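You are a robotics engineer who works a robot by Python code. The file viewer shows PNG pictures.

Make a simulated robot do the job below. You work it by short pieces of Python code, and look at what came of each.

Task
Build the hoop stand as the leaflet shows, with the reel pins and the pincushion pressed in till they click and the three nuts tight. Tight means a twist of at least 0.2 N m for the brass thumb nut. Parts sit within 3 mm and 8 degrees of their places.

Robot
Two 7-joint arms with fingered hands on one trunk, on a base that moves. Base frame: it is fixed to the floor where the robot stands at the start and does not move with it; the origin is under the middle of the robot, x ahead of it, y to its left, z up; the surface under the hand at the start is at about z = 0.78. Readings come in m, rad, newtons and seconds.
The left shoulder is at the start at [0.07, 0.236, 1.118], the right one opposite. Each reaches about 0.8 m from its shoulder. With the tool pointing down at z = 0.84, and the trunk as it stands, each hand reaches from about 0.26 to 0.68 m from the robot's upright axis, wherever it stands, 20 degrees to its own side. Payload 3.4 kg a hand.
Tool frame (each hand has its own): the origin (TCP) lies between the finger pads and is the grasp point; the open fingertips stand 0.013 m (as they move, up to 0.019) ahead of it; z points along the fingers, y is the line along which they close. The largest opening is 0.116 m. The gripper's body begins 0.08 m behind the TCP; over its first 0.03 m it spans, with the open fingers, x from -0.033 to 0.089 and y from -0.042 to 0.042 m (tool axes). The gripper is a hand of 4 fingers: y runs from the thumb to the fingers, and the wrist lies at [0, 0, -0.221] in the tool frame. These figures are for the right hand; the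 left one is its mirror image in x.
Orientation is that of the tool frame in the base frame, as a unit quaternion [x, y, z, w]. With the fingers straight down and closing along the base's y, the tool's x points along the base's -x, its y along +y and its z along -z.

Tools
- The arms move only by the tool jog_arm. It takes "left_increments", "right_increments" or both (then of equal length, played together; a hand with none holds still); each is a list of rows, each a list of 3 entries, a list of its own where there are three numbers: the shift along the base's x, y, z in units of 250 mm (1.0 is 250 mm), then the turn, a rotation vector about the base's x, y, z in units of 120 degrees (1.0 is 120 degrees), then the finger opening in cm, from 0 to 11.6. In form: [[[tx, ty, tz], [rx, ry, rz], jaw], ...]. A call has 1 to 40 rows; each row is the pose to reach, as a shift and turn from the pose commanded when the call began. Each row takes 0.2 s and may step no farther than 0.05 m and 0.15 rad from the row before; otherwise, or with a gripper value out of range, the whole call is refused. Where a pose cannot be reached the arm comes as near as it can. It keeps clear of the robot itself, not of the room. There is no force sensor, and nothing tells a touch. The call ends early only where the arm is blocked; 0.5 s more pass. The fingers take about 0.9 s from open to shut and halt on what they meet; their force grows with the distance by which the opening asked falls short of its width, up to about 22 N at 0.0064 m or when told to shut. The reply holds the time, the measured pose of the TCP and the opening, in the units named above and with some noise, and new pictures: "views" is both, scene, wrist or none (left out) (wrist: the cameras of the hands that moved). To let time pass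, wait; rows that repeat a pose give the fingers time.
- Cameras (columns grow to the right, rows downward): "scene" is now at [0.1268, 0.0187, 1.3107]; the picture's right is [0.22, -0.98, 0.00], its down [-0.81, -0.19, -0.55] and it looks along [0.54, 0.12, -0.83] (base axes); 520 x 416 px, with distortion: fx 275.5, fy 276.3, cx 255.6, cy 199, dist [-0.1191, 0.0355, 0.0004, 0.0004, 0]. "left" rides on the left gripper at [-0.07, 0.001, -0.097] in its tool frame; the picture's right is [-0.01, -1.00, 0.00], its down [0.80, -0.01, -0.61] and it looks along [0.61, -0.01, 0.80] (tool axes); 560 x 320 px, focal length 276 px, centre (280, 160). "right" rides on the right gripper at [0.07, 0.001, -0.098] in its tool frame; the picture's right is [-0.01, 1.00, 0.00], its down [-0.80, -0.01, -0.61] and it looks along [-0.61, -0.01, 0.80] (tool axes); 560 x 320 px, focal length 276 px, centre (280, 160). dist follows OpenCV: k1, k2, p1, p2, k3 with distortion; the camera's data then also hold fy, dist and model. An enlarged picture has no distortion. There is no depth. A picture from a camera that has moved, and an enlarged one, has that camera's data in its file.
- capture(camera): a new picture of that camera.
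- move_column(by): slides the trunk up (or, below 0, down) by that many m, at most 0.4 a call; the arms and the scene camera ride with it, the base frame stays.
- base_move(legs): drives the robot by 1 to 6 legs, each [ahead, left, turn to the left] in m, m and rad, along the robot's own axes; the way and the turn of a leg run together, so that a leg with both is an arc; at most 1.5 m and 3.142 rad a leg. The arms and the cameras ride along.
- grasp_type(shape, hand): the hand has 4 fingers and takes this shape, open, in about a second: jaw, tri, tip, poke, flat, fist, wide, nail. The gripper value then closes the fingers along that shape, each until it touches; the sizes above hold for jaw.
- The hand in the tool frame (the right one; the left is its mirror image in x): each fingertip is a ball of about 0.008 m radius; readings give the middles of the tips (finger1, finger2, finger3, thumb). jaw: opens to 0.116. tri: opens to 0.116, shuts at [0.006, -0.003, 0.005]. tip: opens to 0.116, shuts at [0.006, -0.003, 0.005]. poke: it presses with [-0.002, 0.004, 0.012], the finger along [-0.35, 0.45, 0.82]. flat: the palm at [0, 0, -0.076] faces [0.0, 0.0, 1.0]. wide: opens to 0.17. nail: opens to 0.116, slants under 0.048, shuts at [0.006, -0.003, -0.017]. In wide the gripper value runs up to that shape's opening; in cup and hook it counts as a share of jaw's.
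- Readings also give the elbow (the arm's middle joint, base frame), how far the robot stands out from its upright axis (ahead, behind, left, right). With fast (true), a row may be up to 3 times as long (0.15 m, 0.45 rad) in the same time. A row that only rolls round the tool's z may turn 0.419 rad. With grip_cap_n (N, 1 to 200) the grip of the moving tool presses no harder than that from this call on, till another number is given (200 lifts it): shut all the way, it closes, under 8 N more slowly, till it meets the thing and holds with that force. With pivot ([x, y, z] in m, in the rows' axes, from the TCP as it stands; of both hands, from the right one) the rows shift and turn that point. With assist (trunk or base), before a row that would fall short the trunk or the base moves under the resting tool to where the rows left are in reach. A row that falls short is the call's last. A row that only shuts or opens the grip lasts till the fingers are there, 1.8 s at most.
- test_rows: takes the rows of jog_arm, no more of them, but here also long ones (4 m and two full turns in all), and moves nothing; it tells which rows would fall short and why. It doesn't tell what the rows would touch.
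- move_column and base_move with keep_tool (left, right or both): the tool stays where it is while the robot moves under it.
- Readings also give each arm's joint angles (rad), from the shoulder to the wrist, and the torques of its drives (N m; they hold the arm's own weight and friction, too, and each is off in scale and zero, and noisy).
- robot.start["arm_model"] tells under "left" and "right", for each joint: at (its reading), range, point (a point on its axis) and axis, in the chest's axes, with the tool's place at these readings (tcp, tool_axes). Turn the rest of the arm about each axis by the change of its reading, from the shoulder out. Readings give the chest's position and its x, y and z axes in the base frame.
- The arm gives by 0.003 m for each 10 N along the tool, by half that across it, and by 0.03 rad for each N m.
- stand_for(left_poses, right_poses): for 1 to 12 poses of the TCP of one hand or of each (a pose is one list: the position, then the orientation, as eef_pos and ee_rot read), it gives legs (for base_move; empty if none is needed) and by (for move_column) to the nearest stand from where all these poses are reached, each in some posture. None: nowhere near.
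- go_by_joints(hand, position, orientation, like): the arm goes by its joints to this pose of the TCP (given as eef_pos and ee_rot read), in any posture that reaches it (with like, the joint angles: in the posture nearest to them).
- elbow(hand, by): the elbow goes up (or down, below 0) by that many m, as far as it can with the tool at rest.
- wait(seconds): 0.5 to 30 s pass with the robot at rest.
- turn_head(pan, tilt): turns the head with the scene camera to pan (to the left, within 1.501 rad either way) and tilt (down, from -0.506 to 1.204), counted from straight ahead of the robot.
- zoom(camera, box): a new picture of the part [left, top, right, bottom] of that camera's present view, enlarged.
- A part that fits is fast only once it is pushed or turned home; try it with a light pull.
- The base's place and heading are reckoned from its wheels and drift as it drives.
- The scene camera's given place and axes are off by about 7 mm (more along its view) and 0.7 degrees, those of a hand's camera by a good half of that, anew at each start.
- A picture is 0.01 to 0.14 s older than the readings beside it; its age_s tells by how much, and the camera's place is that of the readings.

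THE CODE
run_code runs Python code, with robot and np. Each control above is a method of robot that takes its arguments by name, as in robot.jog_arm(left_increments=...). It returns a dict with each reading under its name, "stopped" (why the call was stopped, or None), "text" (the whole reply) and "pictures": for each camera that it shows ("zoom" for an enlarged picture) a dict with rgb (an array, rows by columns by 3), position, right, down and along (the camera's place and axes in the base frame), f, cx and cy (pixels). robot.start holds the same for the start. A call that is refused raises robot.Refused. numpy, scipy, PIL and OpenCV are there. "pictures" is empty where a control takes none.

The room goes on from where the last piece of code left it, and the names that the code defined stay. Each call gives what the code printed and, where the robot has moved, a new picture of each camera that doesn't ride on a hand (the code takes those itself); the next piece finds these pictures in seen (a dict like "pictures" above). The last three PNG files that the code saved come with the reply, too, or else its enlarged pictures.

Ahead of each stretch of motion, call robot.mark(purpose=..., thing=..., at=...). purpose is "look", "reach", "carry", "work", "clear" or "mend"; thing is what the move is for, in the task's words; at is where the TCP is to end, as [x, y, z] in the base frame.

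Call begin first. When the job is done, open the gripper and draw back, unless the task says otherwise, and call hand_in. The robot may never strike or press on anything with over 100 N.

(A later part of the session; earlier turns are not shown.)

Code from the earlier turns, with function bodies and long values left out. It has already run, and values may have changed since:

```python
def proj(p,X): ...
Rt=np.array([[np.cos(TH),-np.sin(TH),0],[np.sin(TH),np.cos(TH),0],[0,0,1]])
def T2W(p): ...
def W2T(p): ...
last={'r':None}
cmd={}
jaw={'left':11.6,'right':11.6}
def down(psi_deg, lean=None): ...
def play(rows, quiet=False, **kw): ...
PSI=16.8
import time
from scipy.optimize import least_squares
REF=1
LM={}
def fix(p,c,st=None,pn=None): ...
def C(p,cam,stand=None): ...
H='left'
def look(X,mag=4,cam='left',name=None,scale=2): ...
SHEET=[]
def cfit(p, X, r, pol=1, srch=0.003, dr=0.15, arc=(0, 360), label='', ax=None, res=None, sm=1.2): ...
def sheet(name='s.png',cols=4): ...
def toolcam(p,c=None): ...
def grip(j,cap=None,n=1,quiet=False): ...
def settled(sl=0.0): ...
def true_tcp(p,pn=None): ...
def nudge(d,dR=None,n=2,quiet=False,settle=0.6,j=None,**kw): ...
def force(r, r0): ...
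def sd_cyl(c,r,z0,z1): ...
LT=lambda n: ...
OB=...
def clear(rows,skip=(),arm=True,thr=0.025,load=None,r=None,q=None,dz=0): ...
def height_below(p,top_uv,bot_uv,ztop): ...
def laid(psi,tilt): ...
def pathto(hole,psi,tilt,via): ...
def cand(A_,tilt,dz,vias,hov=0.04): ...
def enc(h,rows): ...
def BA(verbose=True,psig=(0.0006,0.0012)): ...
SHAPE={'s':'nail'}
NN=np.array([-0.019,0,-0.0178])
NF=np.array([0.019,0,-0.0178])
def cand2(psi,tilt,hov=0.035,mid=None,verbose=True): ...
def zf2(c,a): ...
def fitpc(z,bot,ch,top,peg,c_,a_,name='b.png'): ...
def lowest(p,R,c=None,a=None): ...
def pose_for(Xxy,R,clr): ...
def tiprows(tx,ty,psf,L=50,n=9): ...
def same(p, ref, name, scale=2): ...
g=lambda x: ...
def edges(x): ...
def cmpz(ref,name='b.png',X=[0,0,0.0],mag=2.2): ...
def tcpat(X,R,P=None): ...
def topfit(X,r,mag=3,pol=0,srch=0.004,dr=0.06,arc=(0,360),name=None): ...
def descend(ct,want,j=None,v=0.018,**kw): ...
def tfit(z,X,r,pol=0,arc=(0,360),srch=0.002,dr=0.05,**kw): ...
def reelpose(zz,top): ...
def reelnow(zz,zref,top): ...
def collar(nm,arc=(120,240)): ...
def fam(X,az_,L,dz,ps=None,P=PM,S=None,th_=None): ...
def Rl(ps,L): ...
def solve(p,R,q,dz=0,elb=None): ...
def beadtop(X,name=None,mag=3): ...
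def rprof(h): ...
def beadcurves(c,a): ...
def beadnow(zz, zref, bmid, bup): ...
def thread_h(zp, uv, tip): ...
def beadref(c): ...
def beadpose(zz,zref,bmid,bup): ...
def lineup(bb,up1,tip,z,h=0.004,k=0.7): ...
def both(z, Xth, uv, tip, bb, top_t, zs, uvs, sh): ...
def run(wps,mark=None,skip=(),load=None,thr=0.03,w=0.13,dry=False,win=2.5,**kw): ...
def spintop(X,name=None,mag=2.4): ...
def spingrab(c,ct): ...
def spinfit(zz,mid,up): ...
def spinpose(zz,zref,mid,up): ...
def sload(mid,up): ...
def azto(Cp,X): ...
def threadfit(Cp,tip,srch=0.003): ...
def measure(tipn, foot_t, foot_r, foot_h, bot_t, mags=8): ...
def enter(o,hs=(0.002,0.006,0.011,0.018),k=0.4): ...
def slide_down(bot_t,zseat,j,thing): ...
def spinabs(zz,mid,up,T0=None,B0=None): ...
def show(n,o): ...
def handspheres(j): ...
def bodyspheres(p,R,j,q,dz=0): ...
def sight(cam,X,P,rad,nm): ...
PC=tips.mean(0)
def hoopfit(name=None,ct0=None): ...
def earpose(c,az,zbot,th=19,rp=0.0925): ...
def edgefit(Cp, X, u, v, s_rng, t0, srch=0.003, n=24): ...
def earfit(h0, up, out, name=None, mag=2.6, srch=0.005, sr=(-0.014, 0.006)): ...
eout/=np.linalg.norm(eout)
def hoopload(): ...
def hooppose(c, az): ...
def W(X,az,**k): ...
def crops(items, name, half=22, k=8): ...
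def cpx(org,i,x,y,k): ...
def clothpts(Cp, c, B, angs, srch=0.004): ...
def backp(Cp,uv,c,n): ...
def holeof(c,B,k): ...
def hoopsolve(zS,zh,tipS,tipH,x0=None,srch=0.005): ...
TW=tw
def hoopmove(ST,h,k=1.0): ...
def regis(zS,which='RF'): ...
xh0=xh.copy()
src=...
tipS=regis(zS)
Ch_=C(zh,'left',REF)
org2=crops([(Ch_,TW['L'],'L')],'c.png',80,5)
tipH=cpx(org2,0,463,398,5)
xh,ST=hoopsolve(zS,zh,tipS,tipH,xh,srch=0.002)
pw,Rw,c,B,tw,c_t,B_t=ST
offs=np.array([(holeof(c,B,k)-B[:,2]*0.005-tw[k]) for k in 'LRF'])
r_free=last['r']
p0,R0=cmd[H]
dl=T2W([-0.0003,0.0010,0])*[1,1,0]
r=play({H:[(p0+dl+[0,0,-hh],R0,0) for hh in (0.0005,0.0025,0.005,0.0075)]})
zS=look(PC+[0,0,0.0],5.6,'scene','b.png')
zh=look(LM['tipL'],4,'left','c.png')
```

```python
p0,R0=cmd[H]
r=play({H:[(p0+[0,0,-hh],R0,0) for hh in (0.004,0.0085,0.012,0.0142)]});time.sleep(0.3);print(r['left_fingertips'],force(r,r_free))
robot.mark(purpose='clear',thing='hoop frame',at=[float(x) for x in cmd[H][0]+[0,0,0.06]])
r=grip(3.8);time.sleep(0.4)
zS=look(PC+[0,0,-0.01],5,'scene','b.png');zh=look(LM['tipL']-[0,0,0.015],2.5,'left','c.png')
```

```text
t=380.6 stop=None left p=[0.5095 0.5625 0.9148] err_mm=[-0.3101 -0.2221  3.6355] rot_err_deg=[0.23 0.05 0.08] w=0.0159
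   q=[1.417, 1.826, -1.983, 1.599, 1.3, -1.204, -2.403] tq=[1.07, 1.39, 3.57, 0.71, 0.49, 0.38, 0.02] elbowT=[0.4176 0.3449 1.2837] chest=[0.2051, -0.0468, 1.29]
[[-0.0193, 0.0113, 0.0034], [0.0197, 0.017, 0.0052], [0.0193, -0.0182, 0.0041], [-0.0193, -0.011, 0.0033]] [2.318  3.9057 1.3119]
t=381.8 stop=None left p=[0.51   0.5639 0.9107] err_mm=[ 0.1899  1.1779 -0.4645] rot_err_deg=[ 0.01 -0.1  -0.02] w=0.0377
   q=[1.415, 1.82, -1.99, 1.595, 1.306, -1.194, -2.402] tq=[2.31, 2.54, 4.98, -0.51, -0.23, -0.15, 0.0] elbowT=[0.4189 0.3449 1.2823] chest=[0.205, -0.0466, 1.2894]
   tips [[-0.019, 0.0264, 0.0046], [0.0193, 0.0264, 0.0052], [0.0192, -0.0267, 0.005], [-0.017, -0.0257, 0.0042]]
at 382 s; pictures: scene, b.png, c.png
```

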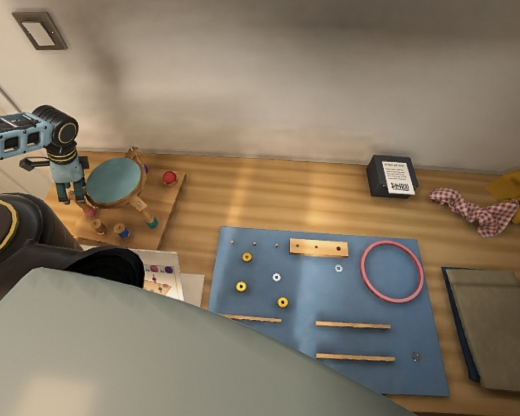

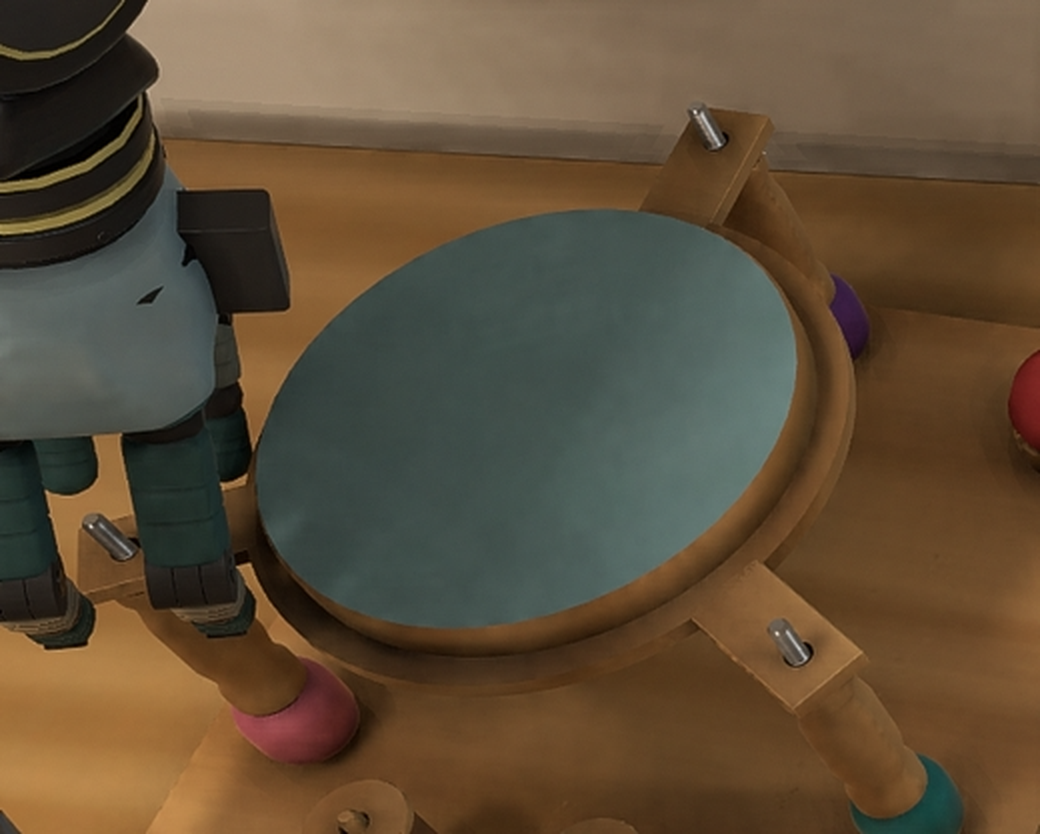

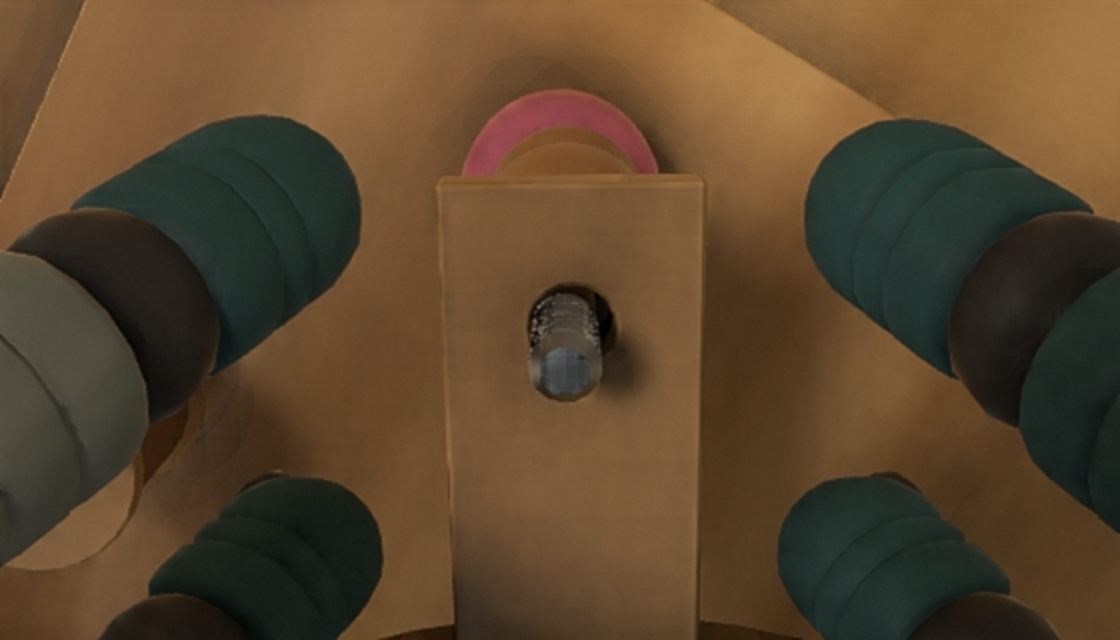

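```python
SHEET.clear()
zS=look(PC+[0,0,-0.005],5.6,'scene');Cs=fix(C(zS,'scene',REF),np.zeros(6),None,xh0[12:18])
org=crops([(Cs,TW[k],k) for k in 'FRL'],'a.png',22,10)
Ch_=C(zh,'left',REF);tp,tR=true_tcp(zh)
up_=tR.inv().apply([0,0,1.]);h_,h2_,eo_,zE=earfit(tR.inv().apply(TW['L']-[0,0,0.014]-tp),up_,eout,None,2.6,sr=(-0.022,0.01));tp,tR=true_tcp(zE)
print('ear top',W2T(tp+tR.apply(h2_)))
for k in ('w1','w2','w3'):
    z=look(LM[k],6,'scene');Cz=C(z,'scene',REF);X=np.r_[LM[k][:2],0.7885]
    o=cfit(Cz,X,0.01,0,srch=0.004,dr=0.05,label=k);show(k,o);i_=cfit(Cz,o[0],0.0037,0,srch=0.0005,dr=0.15,label=k);show(k+' hole',i_)
sheet('s.png')
for k in ('w1','w2','w3'):
    for ps in (0,45,90):
        R=down(PSI+ps);o=robot.stand_for(left_poses=[list(map(float,np.r_[np.r_[LM[k][:2],0.7865]-R.apply([-0.018,0,-0.009]),R.as_quat()]))]);print(k,ps,o['text'][:100].replace('\n',' '))
print(NN,NF)
```

```text
hole [-5.11  1.65  8.57] r 3.95 width 23.08 mid -0.01 yaw 0.52 hole by width [-2.54  1.67 12.74]
ear top [0.6492 0.3986 0.8999]
w1 [ 0.5062 -0.1511  0.7885] 9.74 1.85
w1 hole [ 0.5062 -0.1511  0.7885] 4.02 1.4
w2 [ 0.5393 -0.3128  0.7885] 9.72 1.52
w2 hole [ 0.5393 -0.3128  0.7885] 4.07 1.09
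w3 [ 0.3349 -0.483   0.7885] 9.79 1.01
w3 hole [ 0.3349 -0.4827  0.7885] 3.78 0.83
w1 0 legs: [] by: 0.0
w1 45 legs: [] by: 0.0
w1 90 legs: [] by: 0.0
w2 0 legs: [] by: -0.2
w2 45 legs: [] by: -0.2
w2 90 legs: [] by: -0.1
w3 0 legs: [[0.075, -0.15, 0.0]] by: -0.1
w3 45 legs: [[0.0, -0.15, 0.0]] by: -0.1
w3 90 legs: [[0.0, -0.15, 0.0]] by: -0.1
[-0.019   0.     -0.0178] [ 0.019   0.     -0.0178]
at 382 s; pictures: scene, a.png, s.png
```

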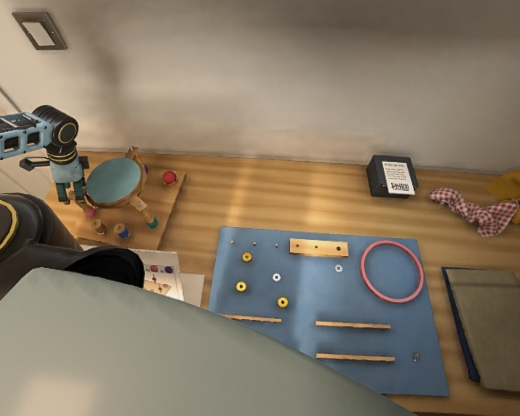

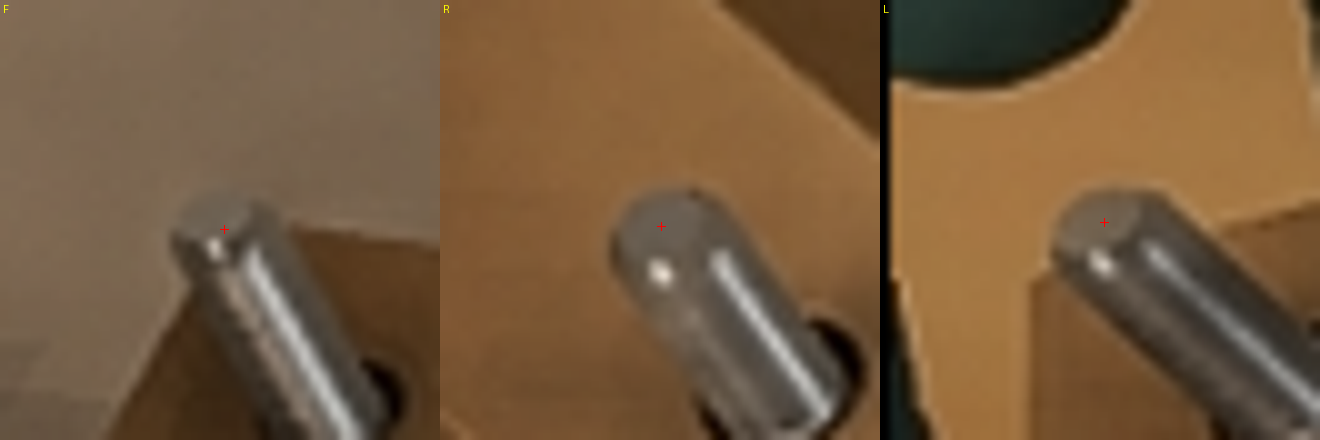

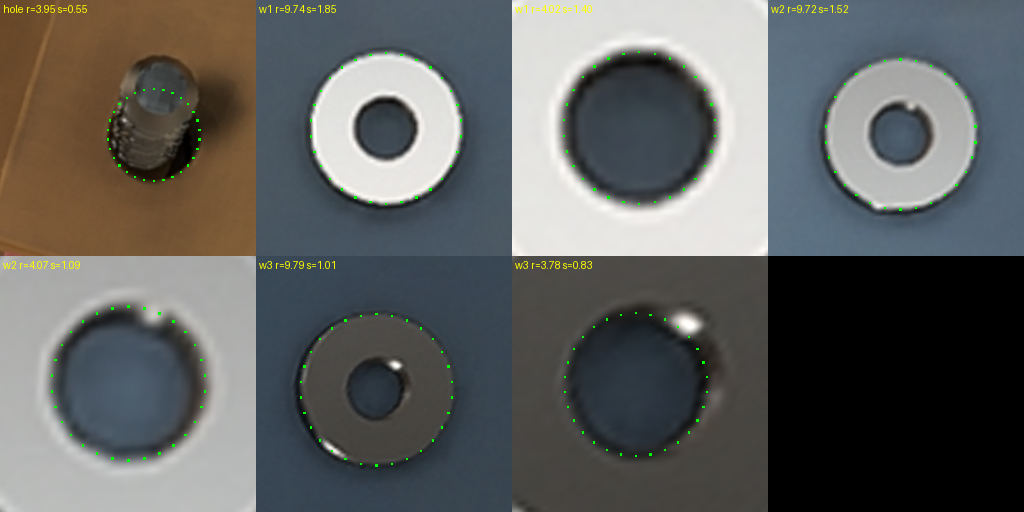

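```python
for k in 'FRL': LM['tip'+k]=TW[k].copy()
PC=np.mean([TW[k] for k in 'FRL'],0);PCt=W2T(PC);ZE=0.9045
LM['w1'],LM['w2'],LM['w3']=T2W([0.5062,-0.1511,0.7885]),T2W([0.5393,-0.3128,0.7885]),T2W([0.3349,-0.483,0.7885])
OB['hoop']=sd_cyl(PCt[:2],0.075,ZE-0.005,ZE+0.0128);OB['flange']=sd_cyl(PCt[:2],0.084,ZE-0.005,ZE)
def sd_ear(k):
    t=W2T(TW[k]);u=t[:2]-PCt[:2];u/=np.linalg.norm(u);v=np.array([-u[1],u[0]])
    def f(P):
        d=P[:,:2]-PCt[:2];Q=np.abs(np.stack([d@u-0.1035,d@v,P[:,2]-(ZE-0.0025)],1))-[0.0236,0.012,0.0025]
        return np.linalg.norm(np.maximum(Q,0),axis=1)+np.minimum(Q.max(1),0)
    return f
for k in 'FRL': OB['ear'+k]=sd_ear(k)
WN=np.array([-0.0186,0.0003,-0.0108])   # washer top centre in the tool when the nails stand on the surface
Rw1=Rl(15,0);g1=LM['w1']-Rw1.apply(WN);p0,R0=cmd[H]
wp=[dict(p=p0+[0,0,0.055],v=0.022),dict(p=T2W([0.64,0.20,0.985]),j=6),dict(p=T2W([0.585,-0.02,0.94]),R=Rl(0,-3),j=9),dict(p=g1+[0,0,0.062],R=Rw1,j=11.6)]
rows,qe=run(wp,skip=('table','mat'),mark=('reach','washer',g1))
if qe is not None:
    r=robot.grasp_type(shape='nail',hand='left');SHAPE['s']='nail';jaw[H]=11.6;last['r']=r;print(r['left_fingertips'])
    SHEET.clear();c,ct,z=topfit(LM['w1'],0.00975,4,name='a.png')
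```

```text
24 rows; flange 2mm(f11,0), earL 5mm(f11,0), hoop 7mm(f11,0), rodL 15mm(f-1-1,0), spL 16mm(f-1-1,0), holder 26mm(f11,23), nut1 29mm(f1-1,23)
   ik err 0.0 joint margin 0.27 end q [ 1.15  0.65 -1.9   1.96  1.01 -1.2   0.6 ] elbow [0.5937 0.1229 1.1867]
t=387.8 stop=None left p=[0.5441 0.0136 0.8377] err_mm=[ 0.1822  1.8867 -2.    ] rot_err_deg=[-0.22 -0.06  0.11] w=0.1156
   q=[1.173, 0.651, -1.934, 1.972, 0.998, -1.176, 0.623] tq=[8.7, 1.04, 4.46, 2.58, -0.03, 0.07, -0.02] elbowT=[0.5986 0.1255 1.1922] chest=[0.2055, -0.0469, 1.2899]
[[-0.0194, 0.066, 0.0048], [0.0187, 0.0656, 0.005], [0.0182, -0.0656, 0.0047], [-0.0172, -0.0656, 0.004]]
centre T [ 0.5073 -0.1494  0.7885] r 9.91 score 1.07 in tool [-18.94   3.19  49.38]
at 389 s; pictures: scene, a.png
```

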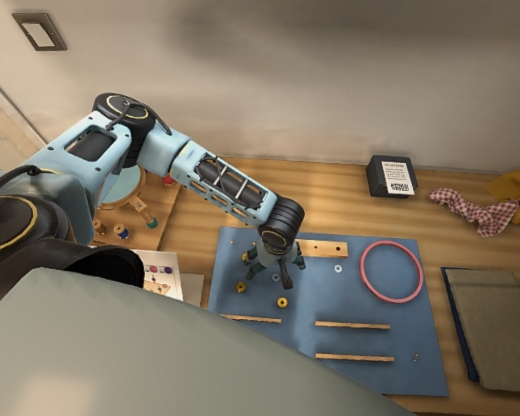

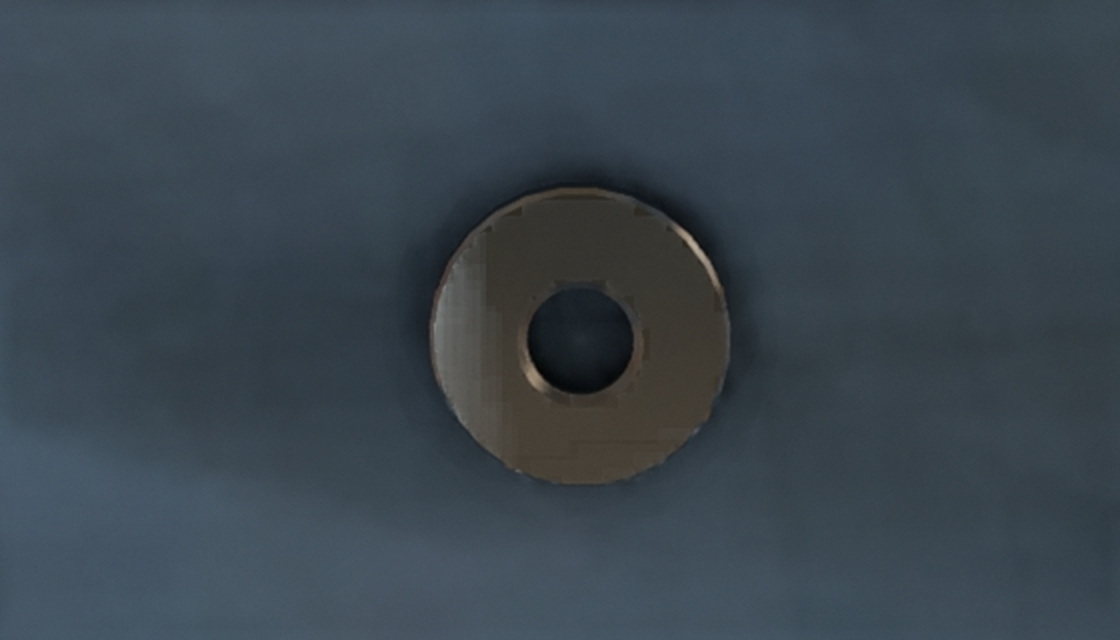

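```python
def nailhover(ct,h=0.004):
    p0,R0=cmd[H];d=R0.apply(ct-WN-[0,0,h]);j0=jaw[H]
    if j0>5: rows=[(p0+d*[a,a,b],R0,j) for a,b,j in ((0.3,0.06,8),(0.6,0.16,5),(0.9,0.32,3.1),(1,0.53,3.1),(1,0.74,3.1),(1,0.91,3.1),(1,1,3.1))]
    else: rows=[(p0+d*[a,a,b],R0,3.1) for a,b in ((0.5,0.25),(0.9,0.6),(1,0.87),(1,1))]
    clear(rows,skip=('table',),arm=False);r=play({H:rows});time.sleep(0.7);print(r['left_fingertips']);return r
r=nailhover(ct)
SHEET.clear();c,ct,z=topfit(c,0.0099,2.5,name='a.png',srch=0.003);r_free=r
zs=look(c,6,'scene','b.png')
```

```text
7 rows; mat 6mm(f-1-1,6), holder 12mm(f11,6), nut1 17mm(f1-1,6), nut2 22mm(f-1-1,6)
t=390.6 stop=None left p=[0.5443 0.0113 0.7841] err_mm=[-0.8478  2.2209  0.5763] rot_err_deg=[-0.22 -0.06  0.11] w=0.0303
   q=[1.065, 0.572, -1.958, 1.792, 0.932, -1.08, 0.599] tq=[9.19, 0.99, 4.36, 2.66, -0.04, 0.03, 0.01] elbowT=[0.5881 0.11   1.1614] chest=[0.2054, -0.047, 1.2899]
[[-0.0193, 0.0231, -0.0178], [0.0189, 0.0237, -0.0175], [0.0189, -0.0237, -0.0162], [-0.0182, -0.0227, -0.0175]]
centre T [ 0.5062 -0.1495  0.7885] r 10.01 score 1.27 in tool [-17.59   0.51  -5.08]
at 391 s; pictures: scene, a.png, b.png
```

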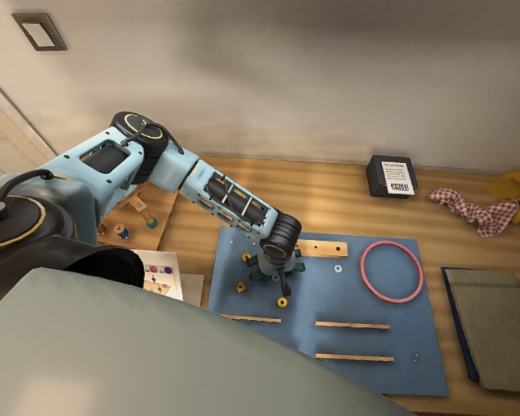

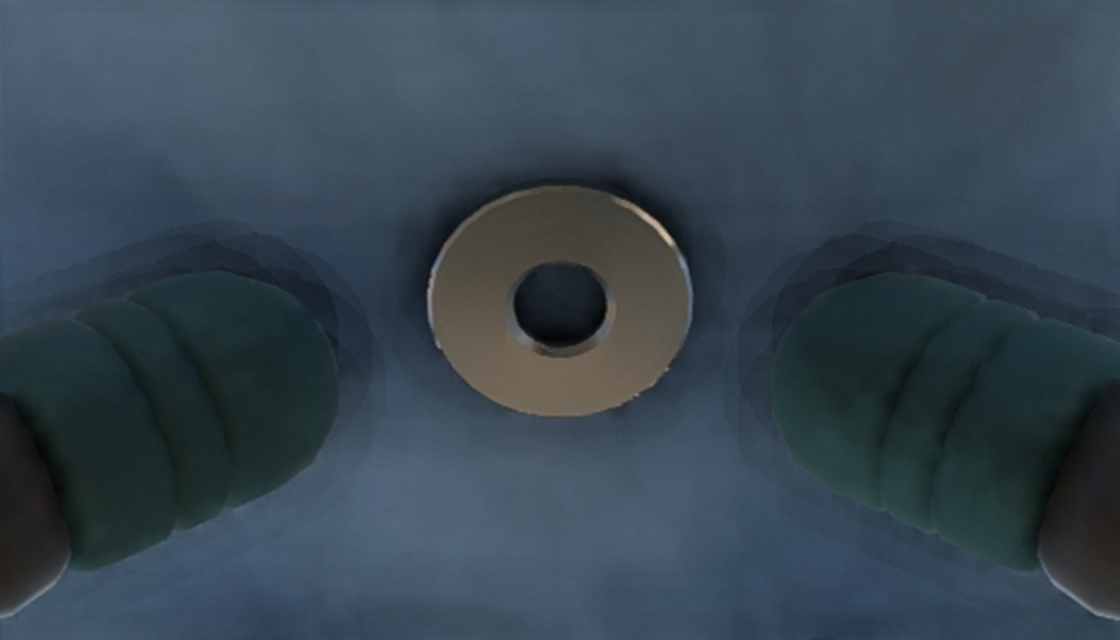

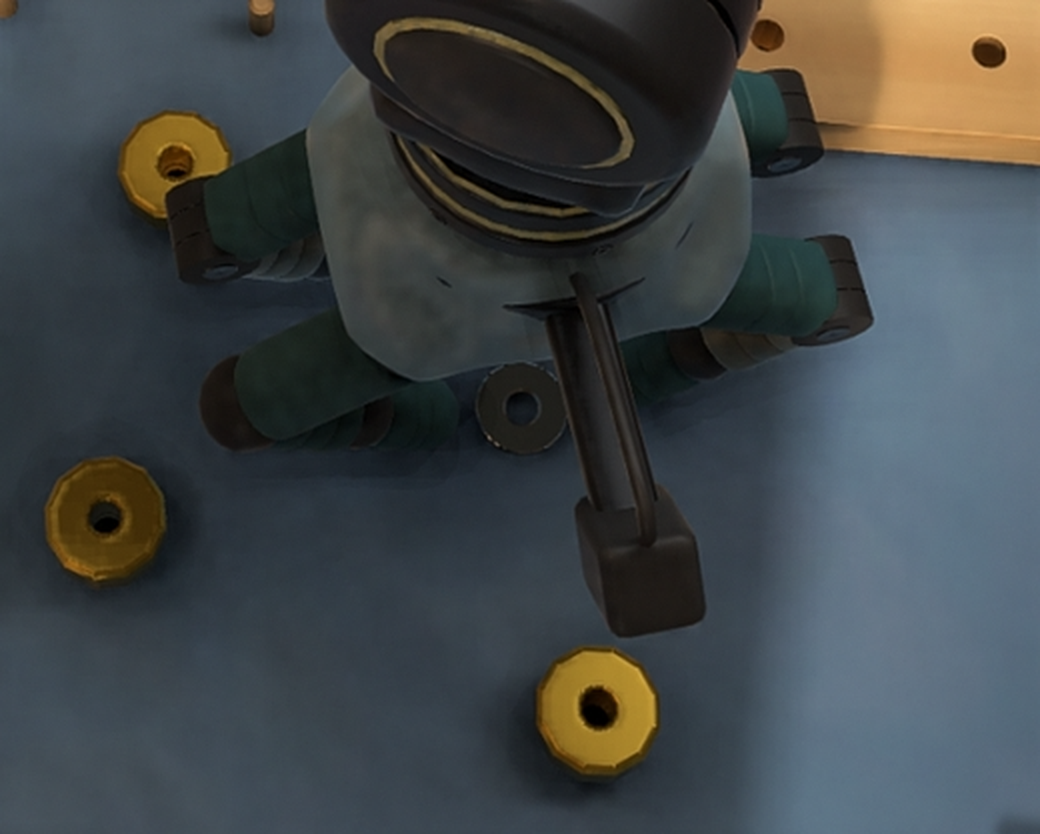

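```python
def nailgrab(ct,over=0.0006):
    p0,R0=cmd[H];d=R0.apply(ct-WN+[0,0,over])
    r=play({H:[(p0+d*[1,1,0.6],R0,3.1),(p0+d,R0,3.1)]});time.sleep(0.3);print('force',force(r,r_free),r['left_fingertips'])
    r=grip(0,cap=5,n=1);time.sleep(0.2)
    s=settled();look(s[0]+s[1].apply(WN),2.5,'left','a.png');return r
r=nailgrab(ct)
```

```text
t=391.6 stop=None left p=[0.5458 0.0118 0.7797] err_mm=[-0.3146  2.3648  2.4918] rot_err_deg=[ 0.03 -0.11 -0.11] w=0.0318
   q=[1.058, 0.567, -1.957, 1.773, 0.932, -1.072, 0.588] tq=[6.75, 0.65, 2.76, 0.93, -0.06, 0.24, -0.04] elbowT=[0.5838 0.1075 1.1618] chest=[0.2052, -0.0471, 1.2906]
force [-1.7144  3.3058 13.4494] [[-0.0188, 0.0238, -0.0183], [0.0189, 0.0237, -0.0175], [0.0187, -0.0224, -0.0179], [-0.0188, -0.0238, -0.0178]]
t=392.4 stop=None left p=[0.5459 0.0115 0.7796] err_mm=[-0.2146  2.0648  2.3918] rot_err_deg=[-0.11 -0.03 -0.11] w=0.016
   q=[1.058, 0.567, -1.957, 1.773, 0.934, -1.072, 0.588] tq=[6.74, 0.63, 2.56, 1.04, -0.16, 0.12, 0.04] elbowT=[0.5862 0.1081 1.1602] chest=[0.2052, -0.0473, 1.2905]
   tips [[-0.0188, 0.0161, -0.0178], [0.0191, 0.0142, -0.0178], [0.0184, -0.0157, -0.0187], [-0.0192, -0.0146, -0.0185]]
at 392 s; pictures: scene, a.png
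```

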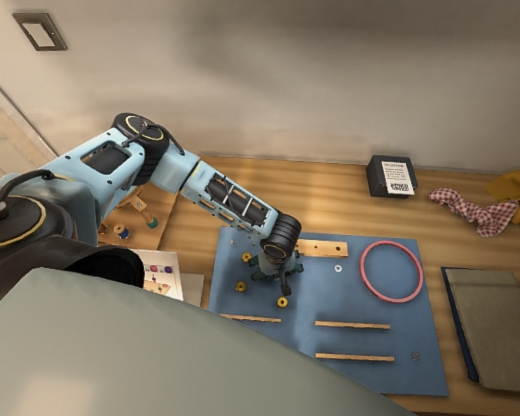

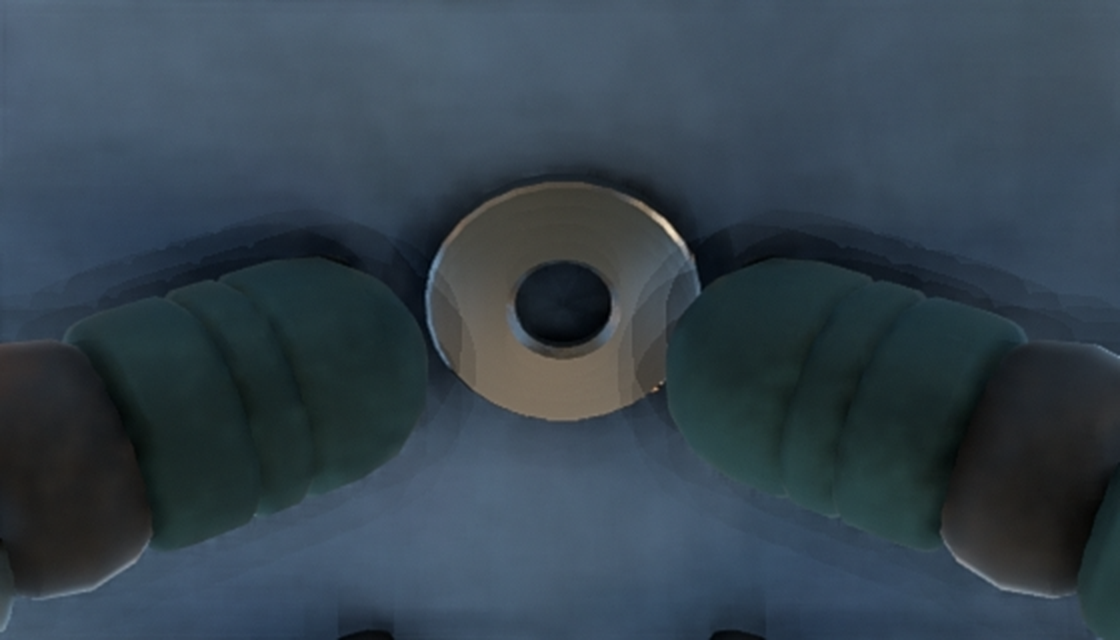

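```python
r=grip(0,n=1);time.sleep(0.2)
s=settled();z=look(s[0]+s[1].apply(WN),2.5,'left','a.png')
```

```text
t=393.2 stop=None left p=[0.5461 0.0113 0.7798] err_mm=[-0.0146  1.8648  2.5918] rot_err_deg=[-0.19 -0.17 -0.  ] w=0.0058
   q=[1.058, 0.567, -1.957, 1.775, 0.932, -1.072, 0.588] tq=[6.87, 0.59, 1.97, 1.42, 0.02, -0.03, 0.01] elbowT=[0.5866 0.1059 1.1585] chest=[0.2053, -0.0475, 1.2905]
   tips [[-0.0188, 0.0132, -0.0181], [0.0193, 0.0063, -0.017], [0.0188, -0.0073, -0.017], [-0.0192, -0.0129, -0.0185]]
at 393 s; pictures: scene, a.png
```

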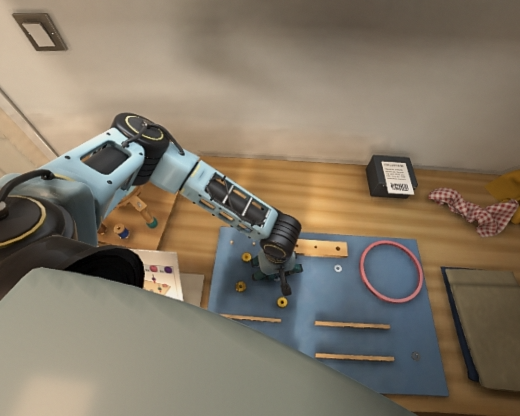

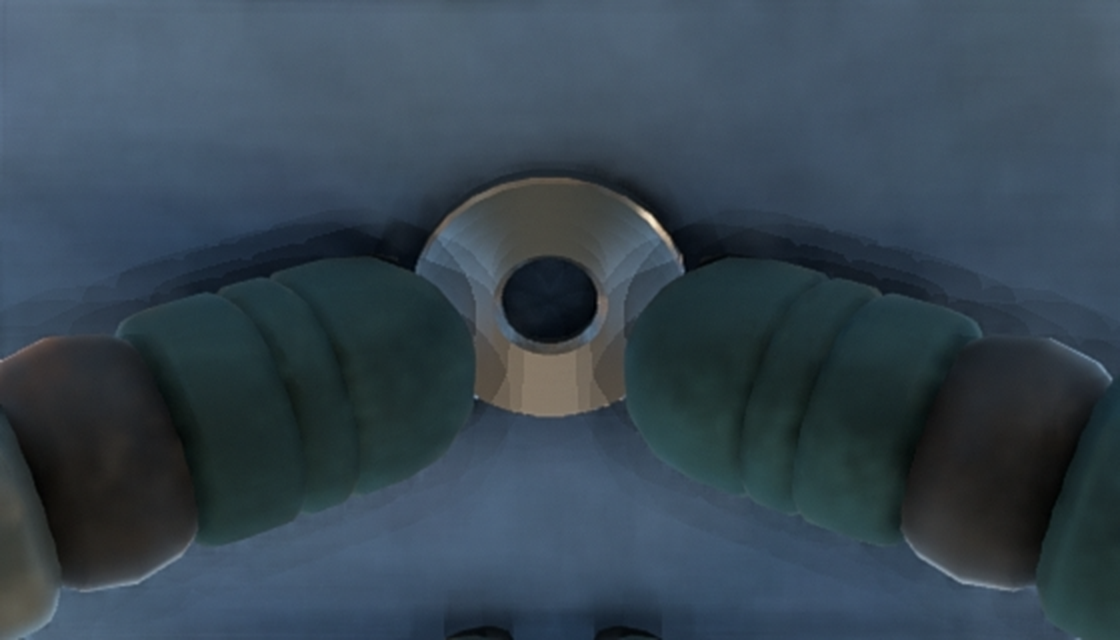

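```python
def washfit(X0,name=None,mag=3,ax=None):
    s=settled();z=look(s[0]+s[1].apply(X0),mag,'left',name)
    c,rr,sc=tfit(z,X0,0.0099,0,arc=[(-35,35),(135,225)],srch=0.002,dr=0.04,label='rim',ax=ax)
    h,r2,s2=tfit(z,c,0.004,0,srch=0.0008,dr=0.1,label='hole',ax=ax)
    print('washer',(c*1000).round(2),round(rr*1000,2),round(sc,2),'hole',(h*1000).round(2),round(r2*1000,2));return c,h,z,sc
SHEET.clear();wc0,wh0,z0,_=washfit(np.array([-0.0185,0.0005,-0.0098]))
robot.mark(purpose='carry',thing='washer',at=[float(x) for x in LM['tipL']+[0,0,0.0]])
p0,R0=cmd[H];r=play({H:[(p0+[0,0,hh],R0,0) for hh in (0.006,0.014,0.022)]});print(r['left_fingertips'])
wc,wh,z1,sc=washfit(wc0,'a.png');sheet('s.png');zs=look(LM['w1']+[0,0,0.02],6,'scene','b.png')
```

```text
washer [-19.36   0.86  -9.8 ] 9.9 1.28 hole [-19.49   0.92  -9.8 ] 3.48
t=394.3 stop=None left p=[0.545  0.0084 0.7994] err_mm=[-1.1146 -1.0352  0.1918] rot_err_deg=[-0.08 -0.14 -0.  ] w=0.0058
   q=[1.103, 0.588, -1.96, 1.84, 0.953, -1.101, 0.611] tq=[9.54, 0.73, 4.53, 2.24, 0.08, -0.03, -0.04] elbowT=[0.5916 0.1127 1.176 ] chest=[0.2066, -0.0478, 1.2909]
[[-0.0192, 0.0132, -0.0173], [0.0196, 0.0051, -0.0195], [0.0191, -0.0069, -0.0196], [-0.0186, -0.0118, -0.0177]]
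washer [-20.11   1.19  -9.8 ] 9.98 1.09 hole [-19.94   1.17  -9.8 ] 3.41
at 394 s; pictures: scene, a.png, s.png, b.png
```

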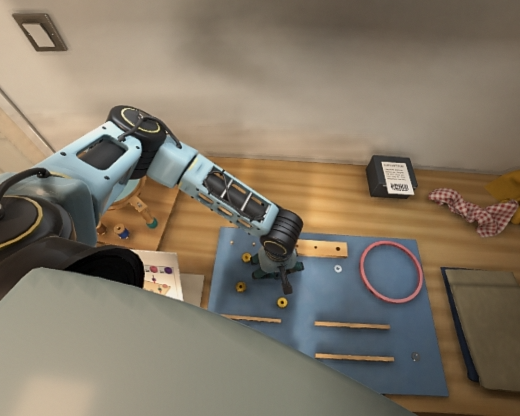

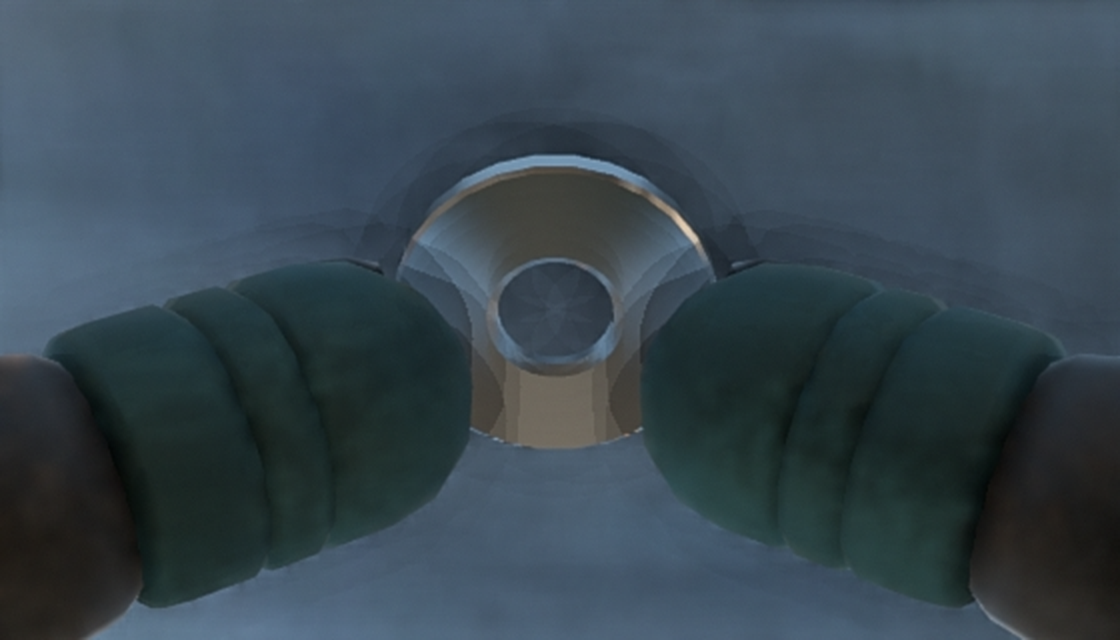

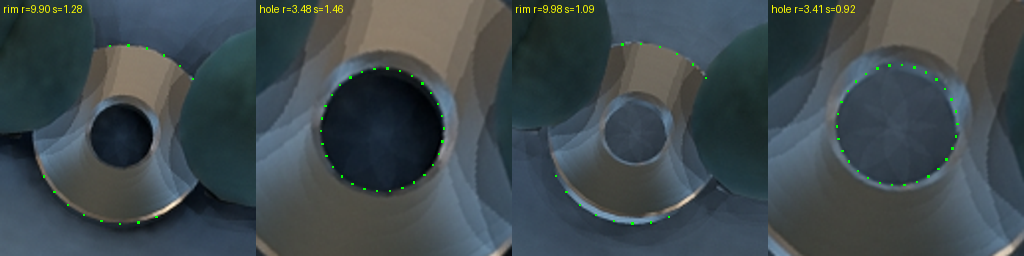

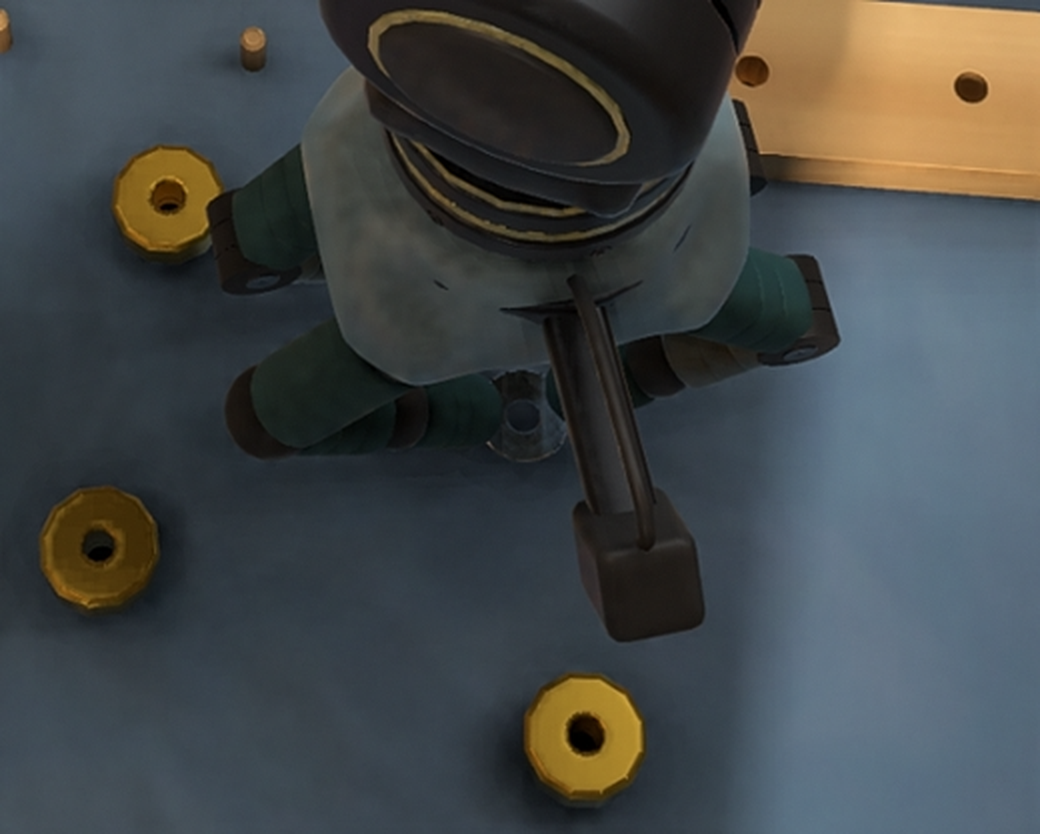

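```python
wmid=np.array([-0.0193,0.00115,-0.0087])
def wload(m): return np.array([np.r_[m+[0.007*np.cos(a),0.007*np.sin(a),0],0.003] for a in np.radians(np.arange(0,360,60))])
Rp=Rl(15,0);ph=LM['tipL']+[0,0,0.024]-Rp.apply(wmid);p0=cmd[H][0]
wp=[dict(p=p0+T2W([0.02,0.015,0])*[1,1,0]+[0,0,0.05],v=0.03),dict(p=T2W([0.61,0.03,0.945])),dict(p=T2W([0.655,0.28,0.965])),dict(p=ph+[0,0,0.012],R=Rp),dict(p=ph,v=0.02)]
rows,qe=run(wp,load=wload(wmid),skip=('table','mat'),mark=('carry','washer',ph))
def tipview(k,mag=3.5):
    z=look(LM['tip'+k]+[0,0,0.006],mag,'left','a.png');zs=look(LM['tip'+k]+[0,0,0.01],6,'scene','b.png');return z,zs
if qe is not None: z,zs=tipview('L')
```

```text
20 rows; rodL 20mm(load,19)
   ik err 0.0 joint margin 0.25 end q [ 1.53  1.92 -1.99  1.41  1.67 -1.13 -1.41] elbow [0.3937 0.3491 1.2833]
t=399.4 stop=None left p=[0.5191 0.5818 0.9333] err_mm=[-0.4081  2.0521 -0.7   ] rot_err_deg=[-0.11 -0.03 -0.  ] w=0.0057
   q=[1.48, 1.923, -1.946, 1.424, 1.679, -1.121, -1.407] tq=[0.44, 1.83, 5.33, -0.49, -0.07, 0.0, 0.03] elbowT=[0.3931 0.3499 1.285 ] chest=[0.2047, -0.045, 1.289]
at 399 s; pictures: scene, a.png, b.png
```

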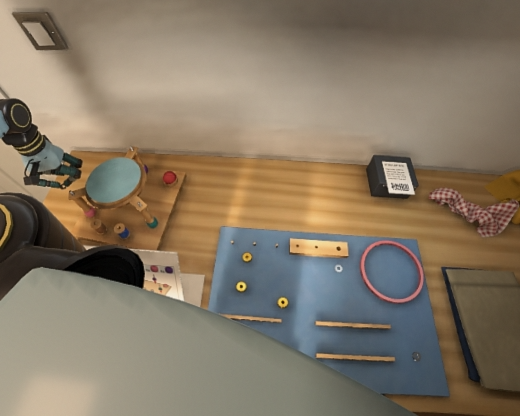

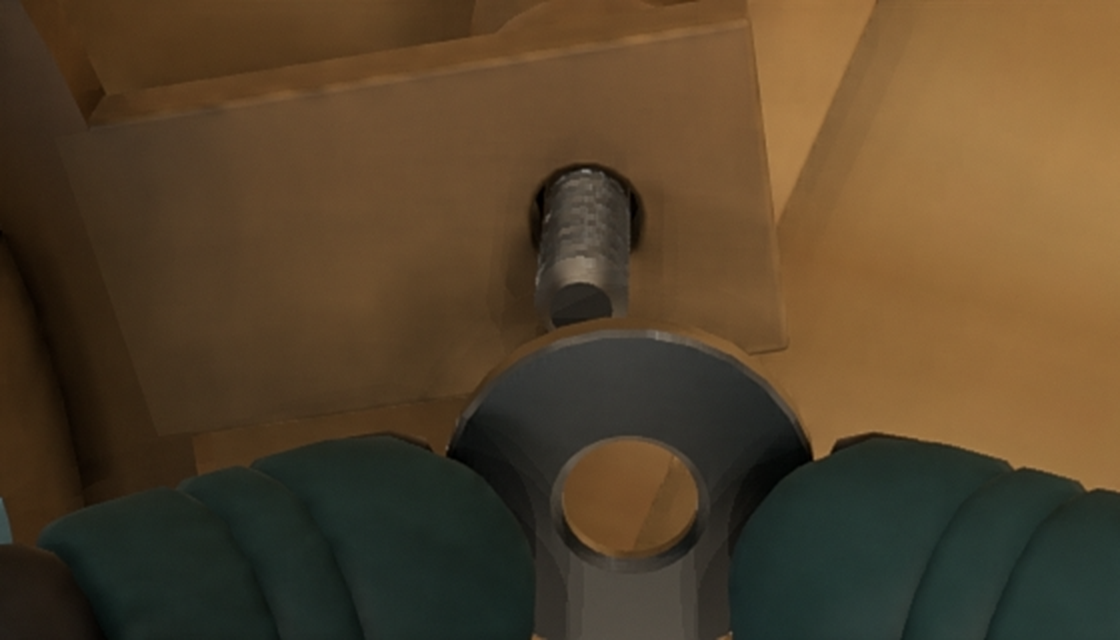

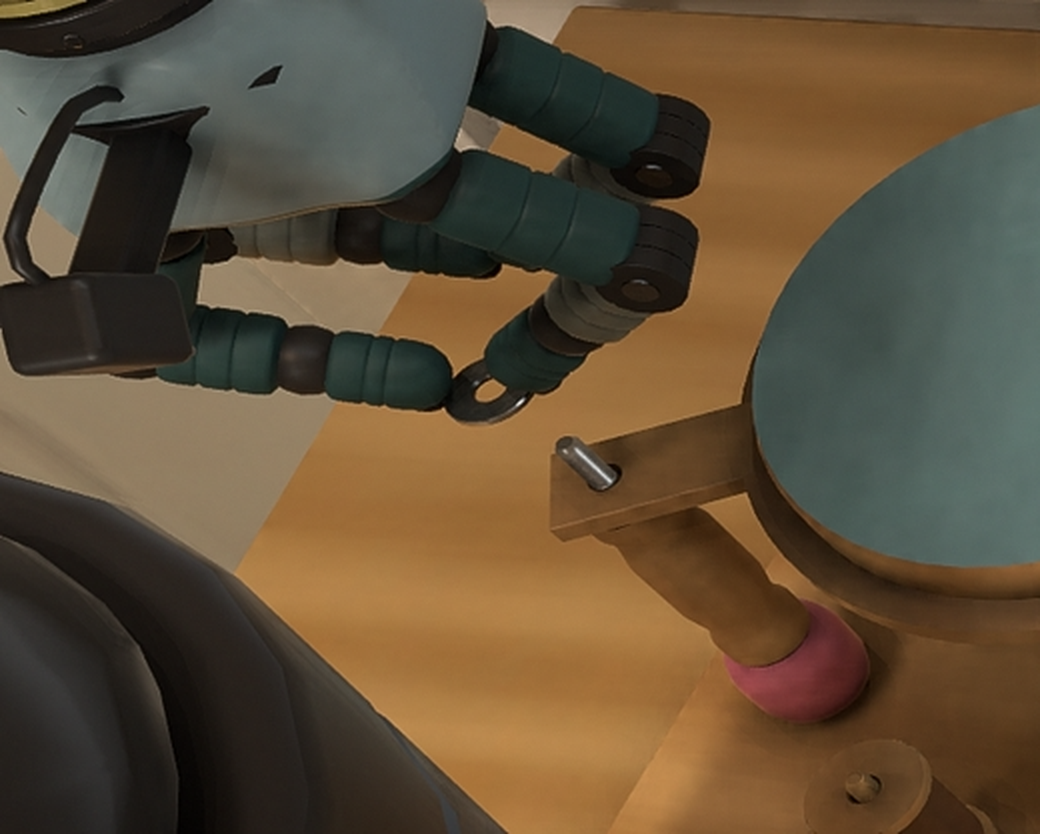

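```python
def h2px(uv): return (np.array(uv,float)+.5)/2-.5
def rdir(Cp,uv): d=(uv[0]-Cp['cx'])/Cp['f']*Cp['right']+(uv[1]-Cp['cy'])/Cp['f']*Cp['down']+Cp['along'];return d/np.linalg.norm(d)
def relsolve(k,z,zs,part_t,tipH,tipS=None,partS=None,sh=0.0008):
    # offset (part minus rod tip) in the world, from the hand picture, the scene picture and the arm's height
    tip=LM['tip'+k];Ct=toolcam(z);tp,tR=true_tcp(z);d=rdir(Ct,tipH);hk=(tp+tR.apply(part_t)-tip)[2]
    of=lambda t:tR.apply(part_t-Ct['position']-t*d)
    Cs=None if partS is None else C(zs,'scene',REF)
    def res(x):
        o=of(x[0]);e=[(o[2]-hk)/sh]
        if Cs is not None: e+=list((proj(Cs,tip+o)-proj(Cs,tip)-(partS-tipS))/0.6)
        return e
    s=least_squares(res,[0.12],x_scale=0.001);o=of(s.x[0]);print('offset T',(o@Rt*1000).round(2),'arm says',((tp+tR.apply(part_t)-tip)@Rt*1000).round(2),'res',s.fun.round(1));return o
def onray(z,uv,zt): Ct=toolcam(z);d=rdir(Ct,uv);return Ct['position']+d*(zt-Ct['position'][2])/d[2]
wmid=onray(z,h2px((630,496)),-0.0087);print(wmid*1000)
o=relsolve('L',z,zs,wmid,h2px((581,303)),h2px((565,445)),h2px((486,391)))
def approach(o,h,fr=((0.7,0.35),(1,0.75),(1,1))):
    p0,R0=cmd[H];d=np.array([0,0,h])-o;r=play({H:[(p0+d*[a,a,b],R0,jaw[H]) for a,b in fr]});time.sleep(0.7);return r
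r=approach(o,0.0045);z,zs=tipview('L',5)
```

```text
[-19.2588   1.2133  -8.7   ]
offset T [-1.27  2.97 24.74] arm says [ 0.27  4.34 24.43] res [ 0.4  0.5 -1.2]
t=400.3 stop=None left p=[0.5212 0.5787 0.9139] err_mm=[-0.3824  1.4326  0.1379] rot_err_deg=[-0.19 -0.17 -0.  ] w=0.0057
   q=[1.475, 1.88, -2.012, 1.391, 1.712, -1.051, -1.408] tq=[0.72, 1.6, 4.74, -0.53, -0.07, 0.06, 0.02] elbowT=[0.4048 0.3505 1.2845] chest=[0.2048, -0.0448, 1.289]
at 400 s; pictures: scene, a.png, b.png
```

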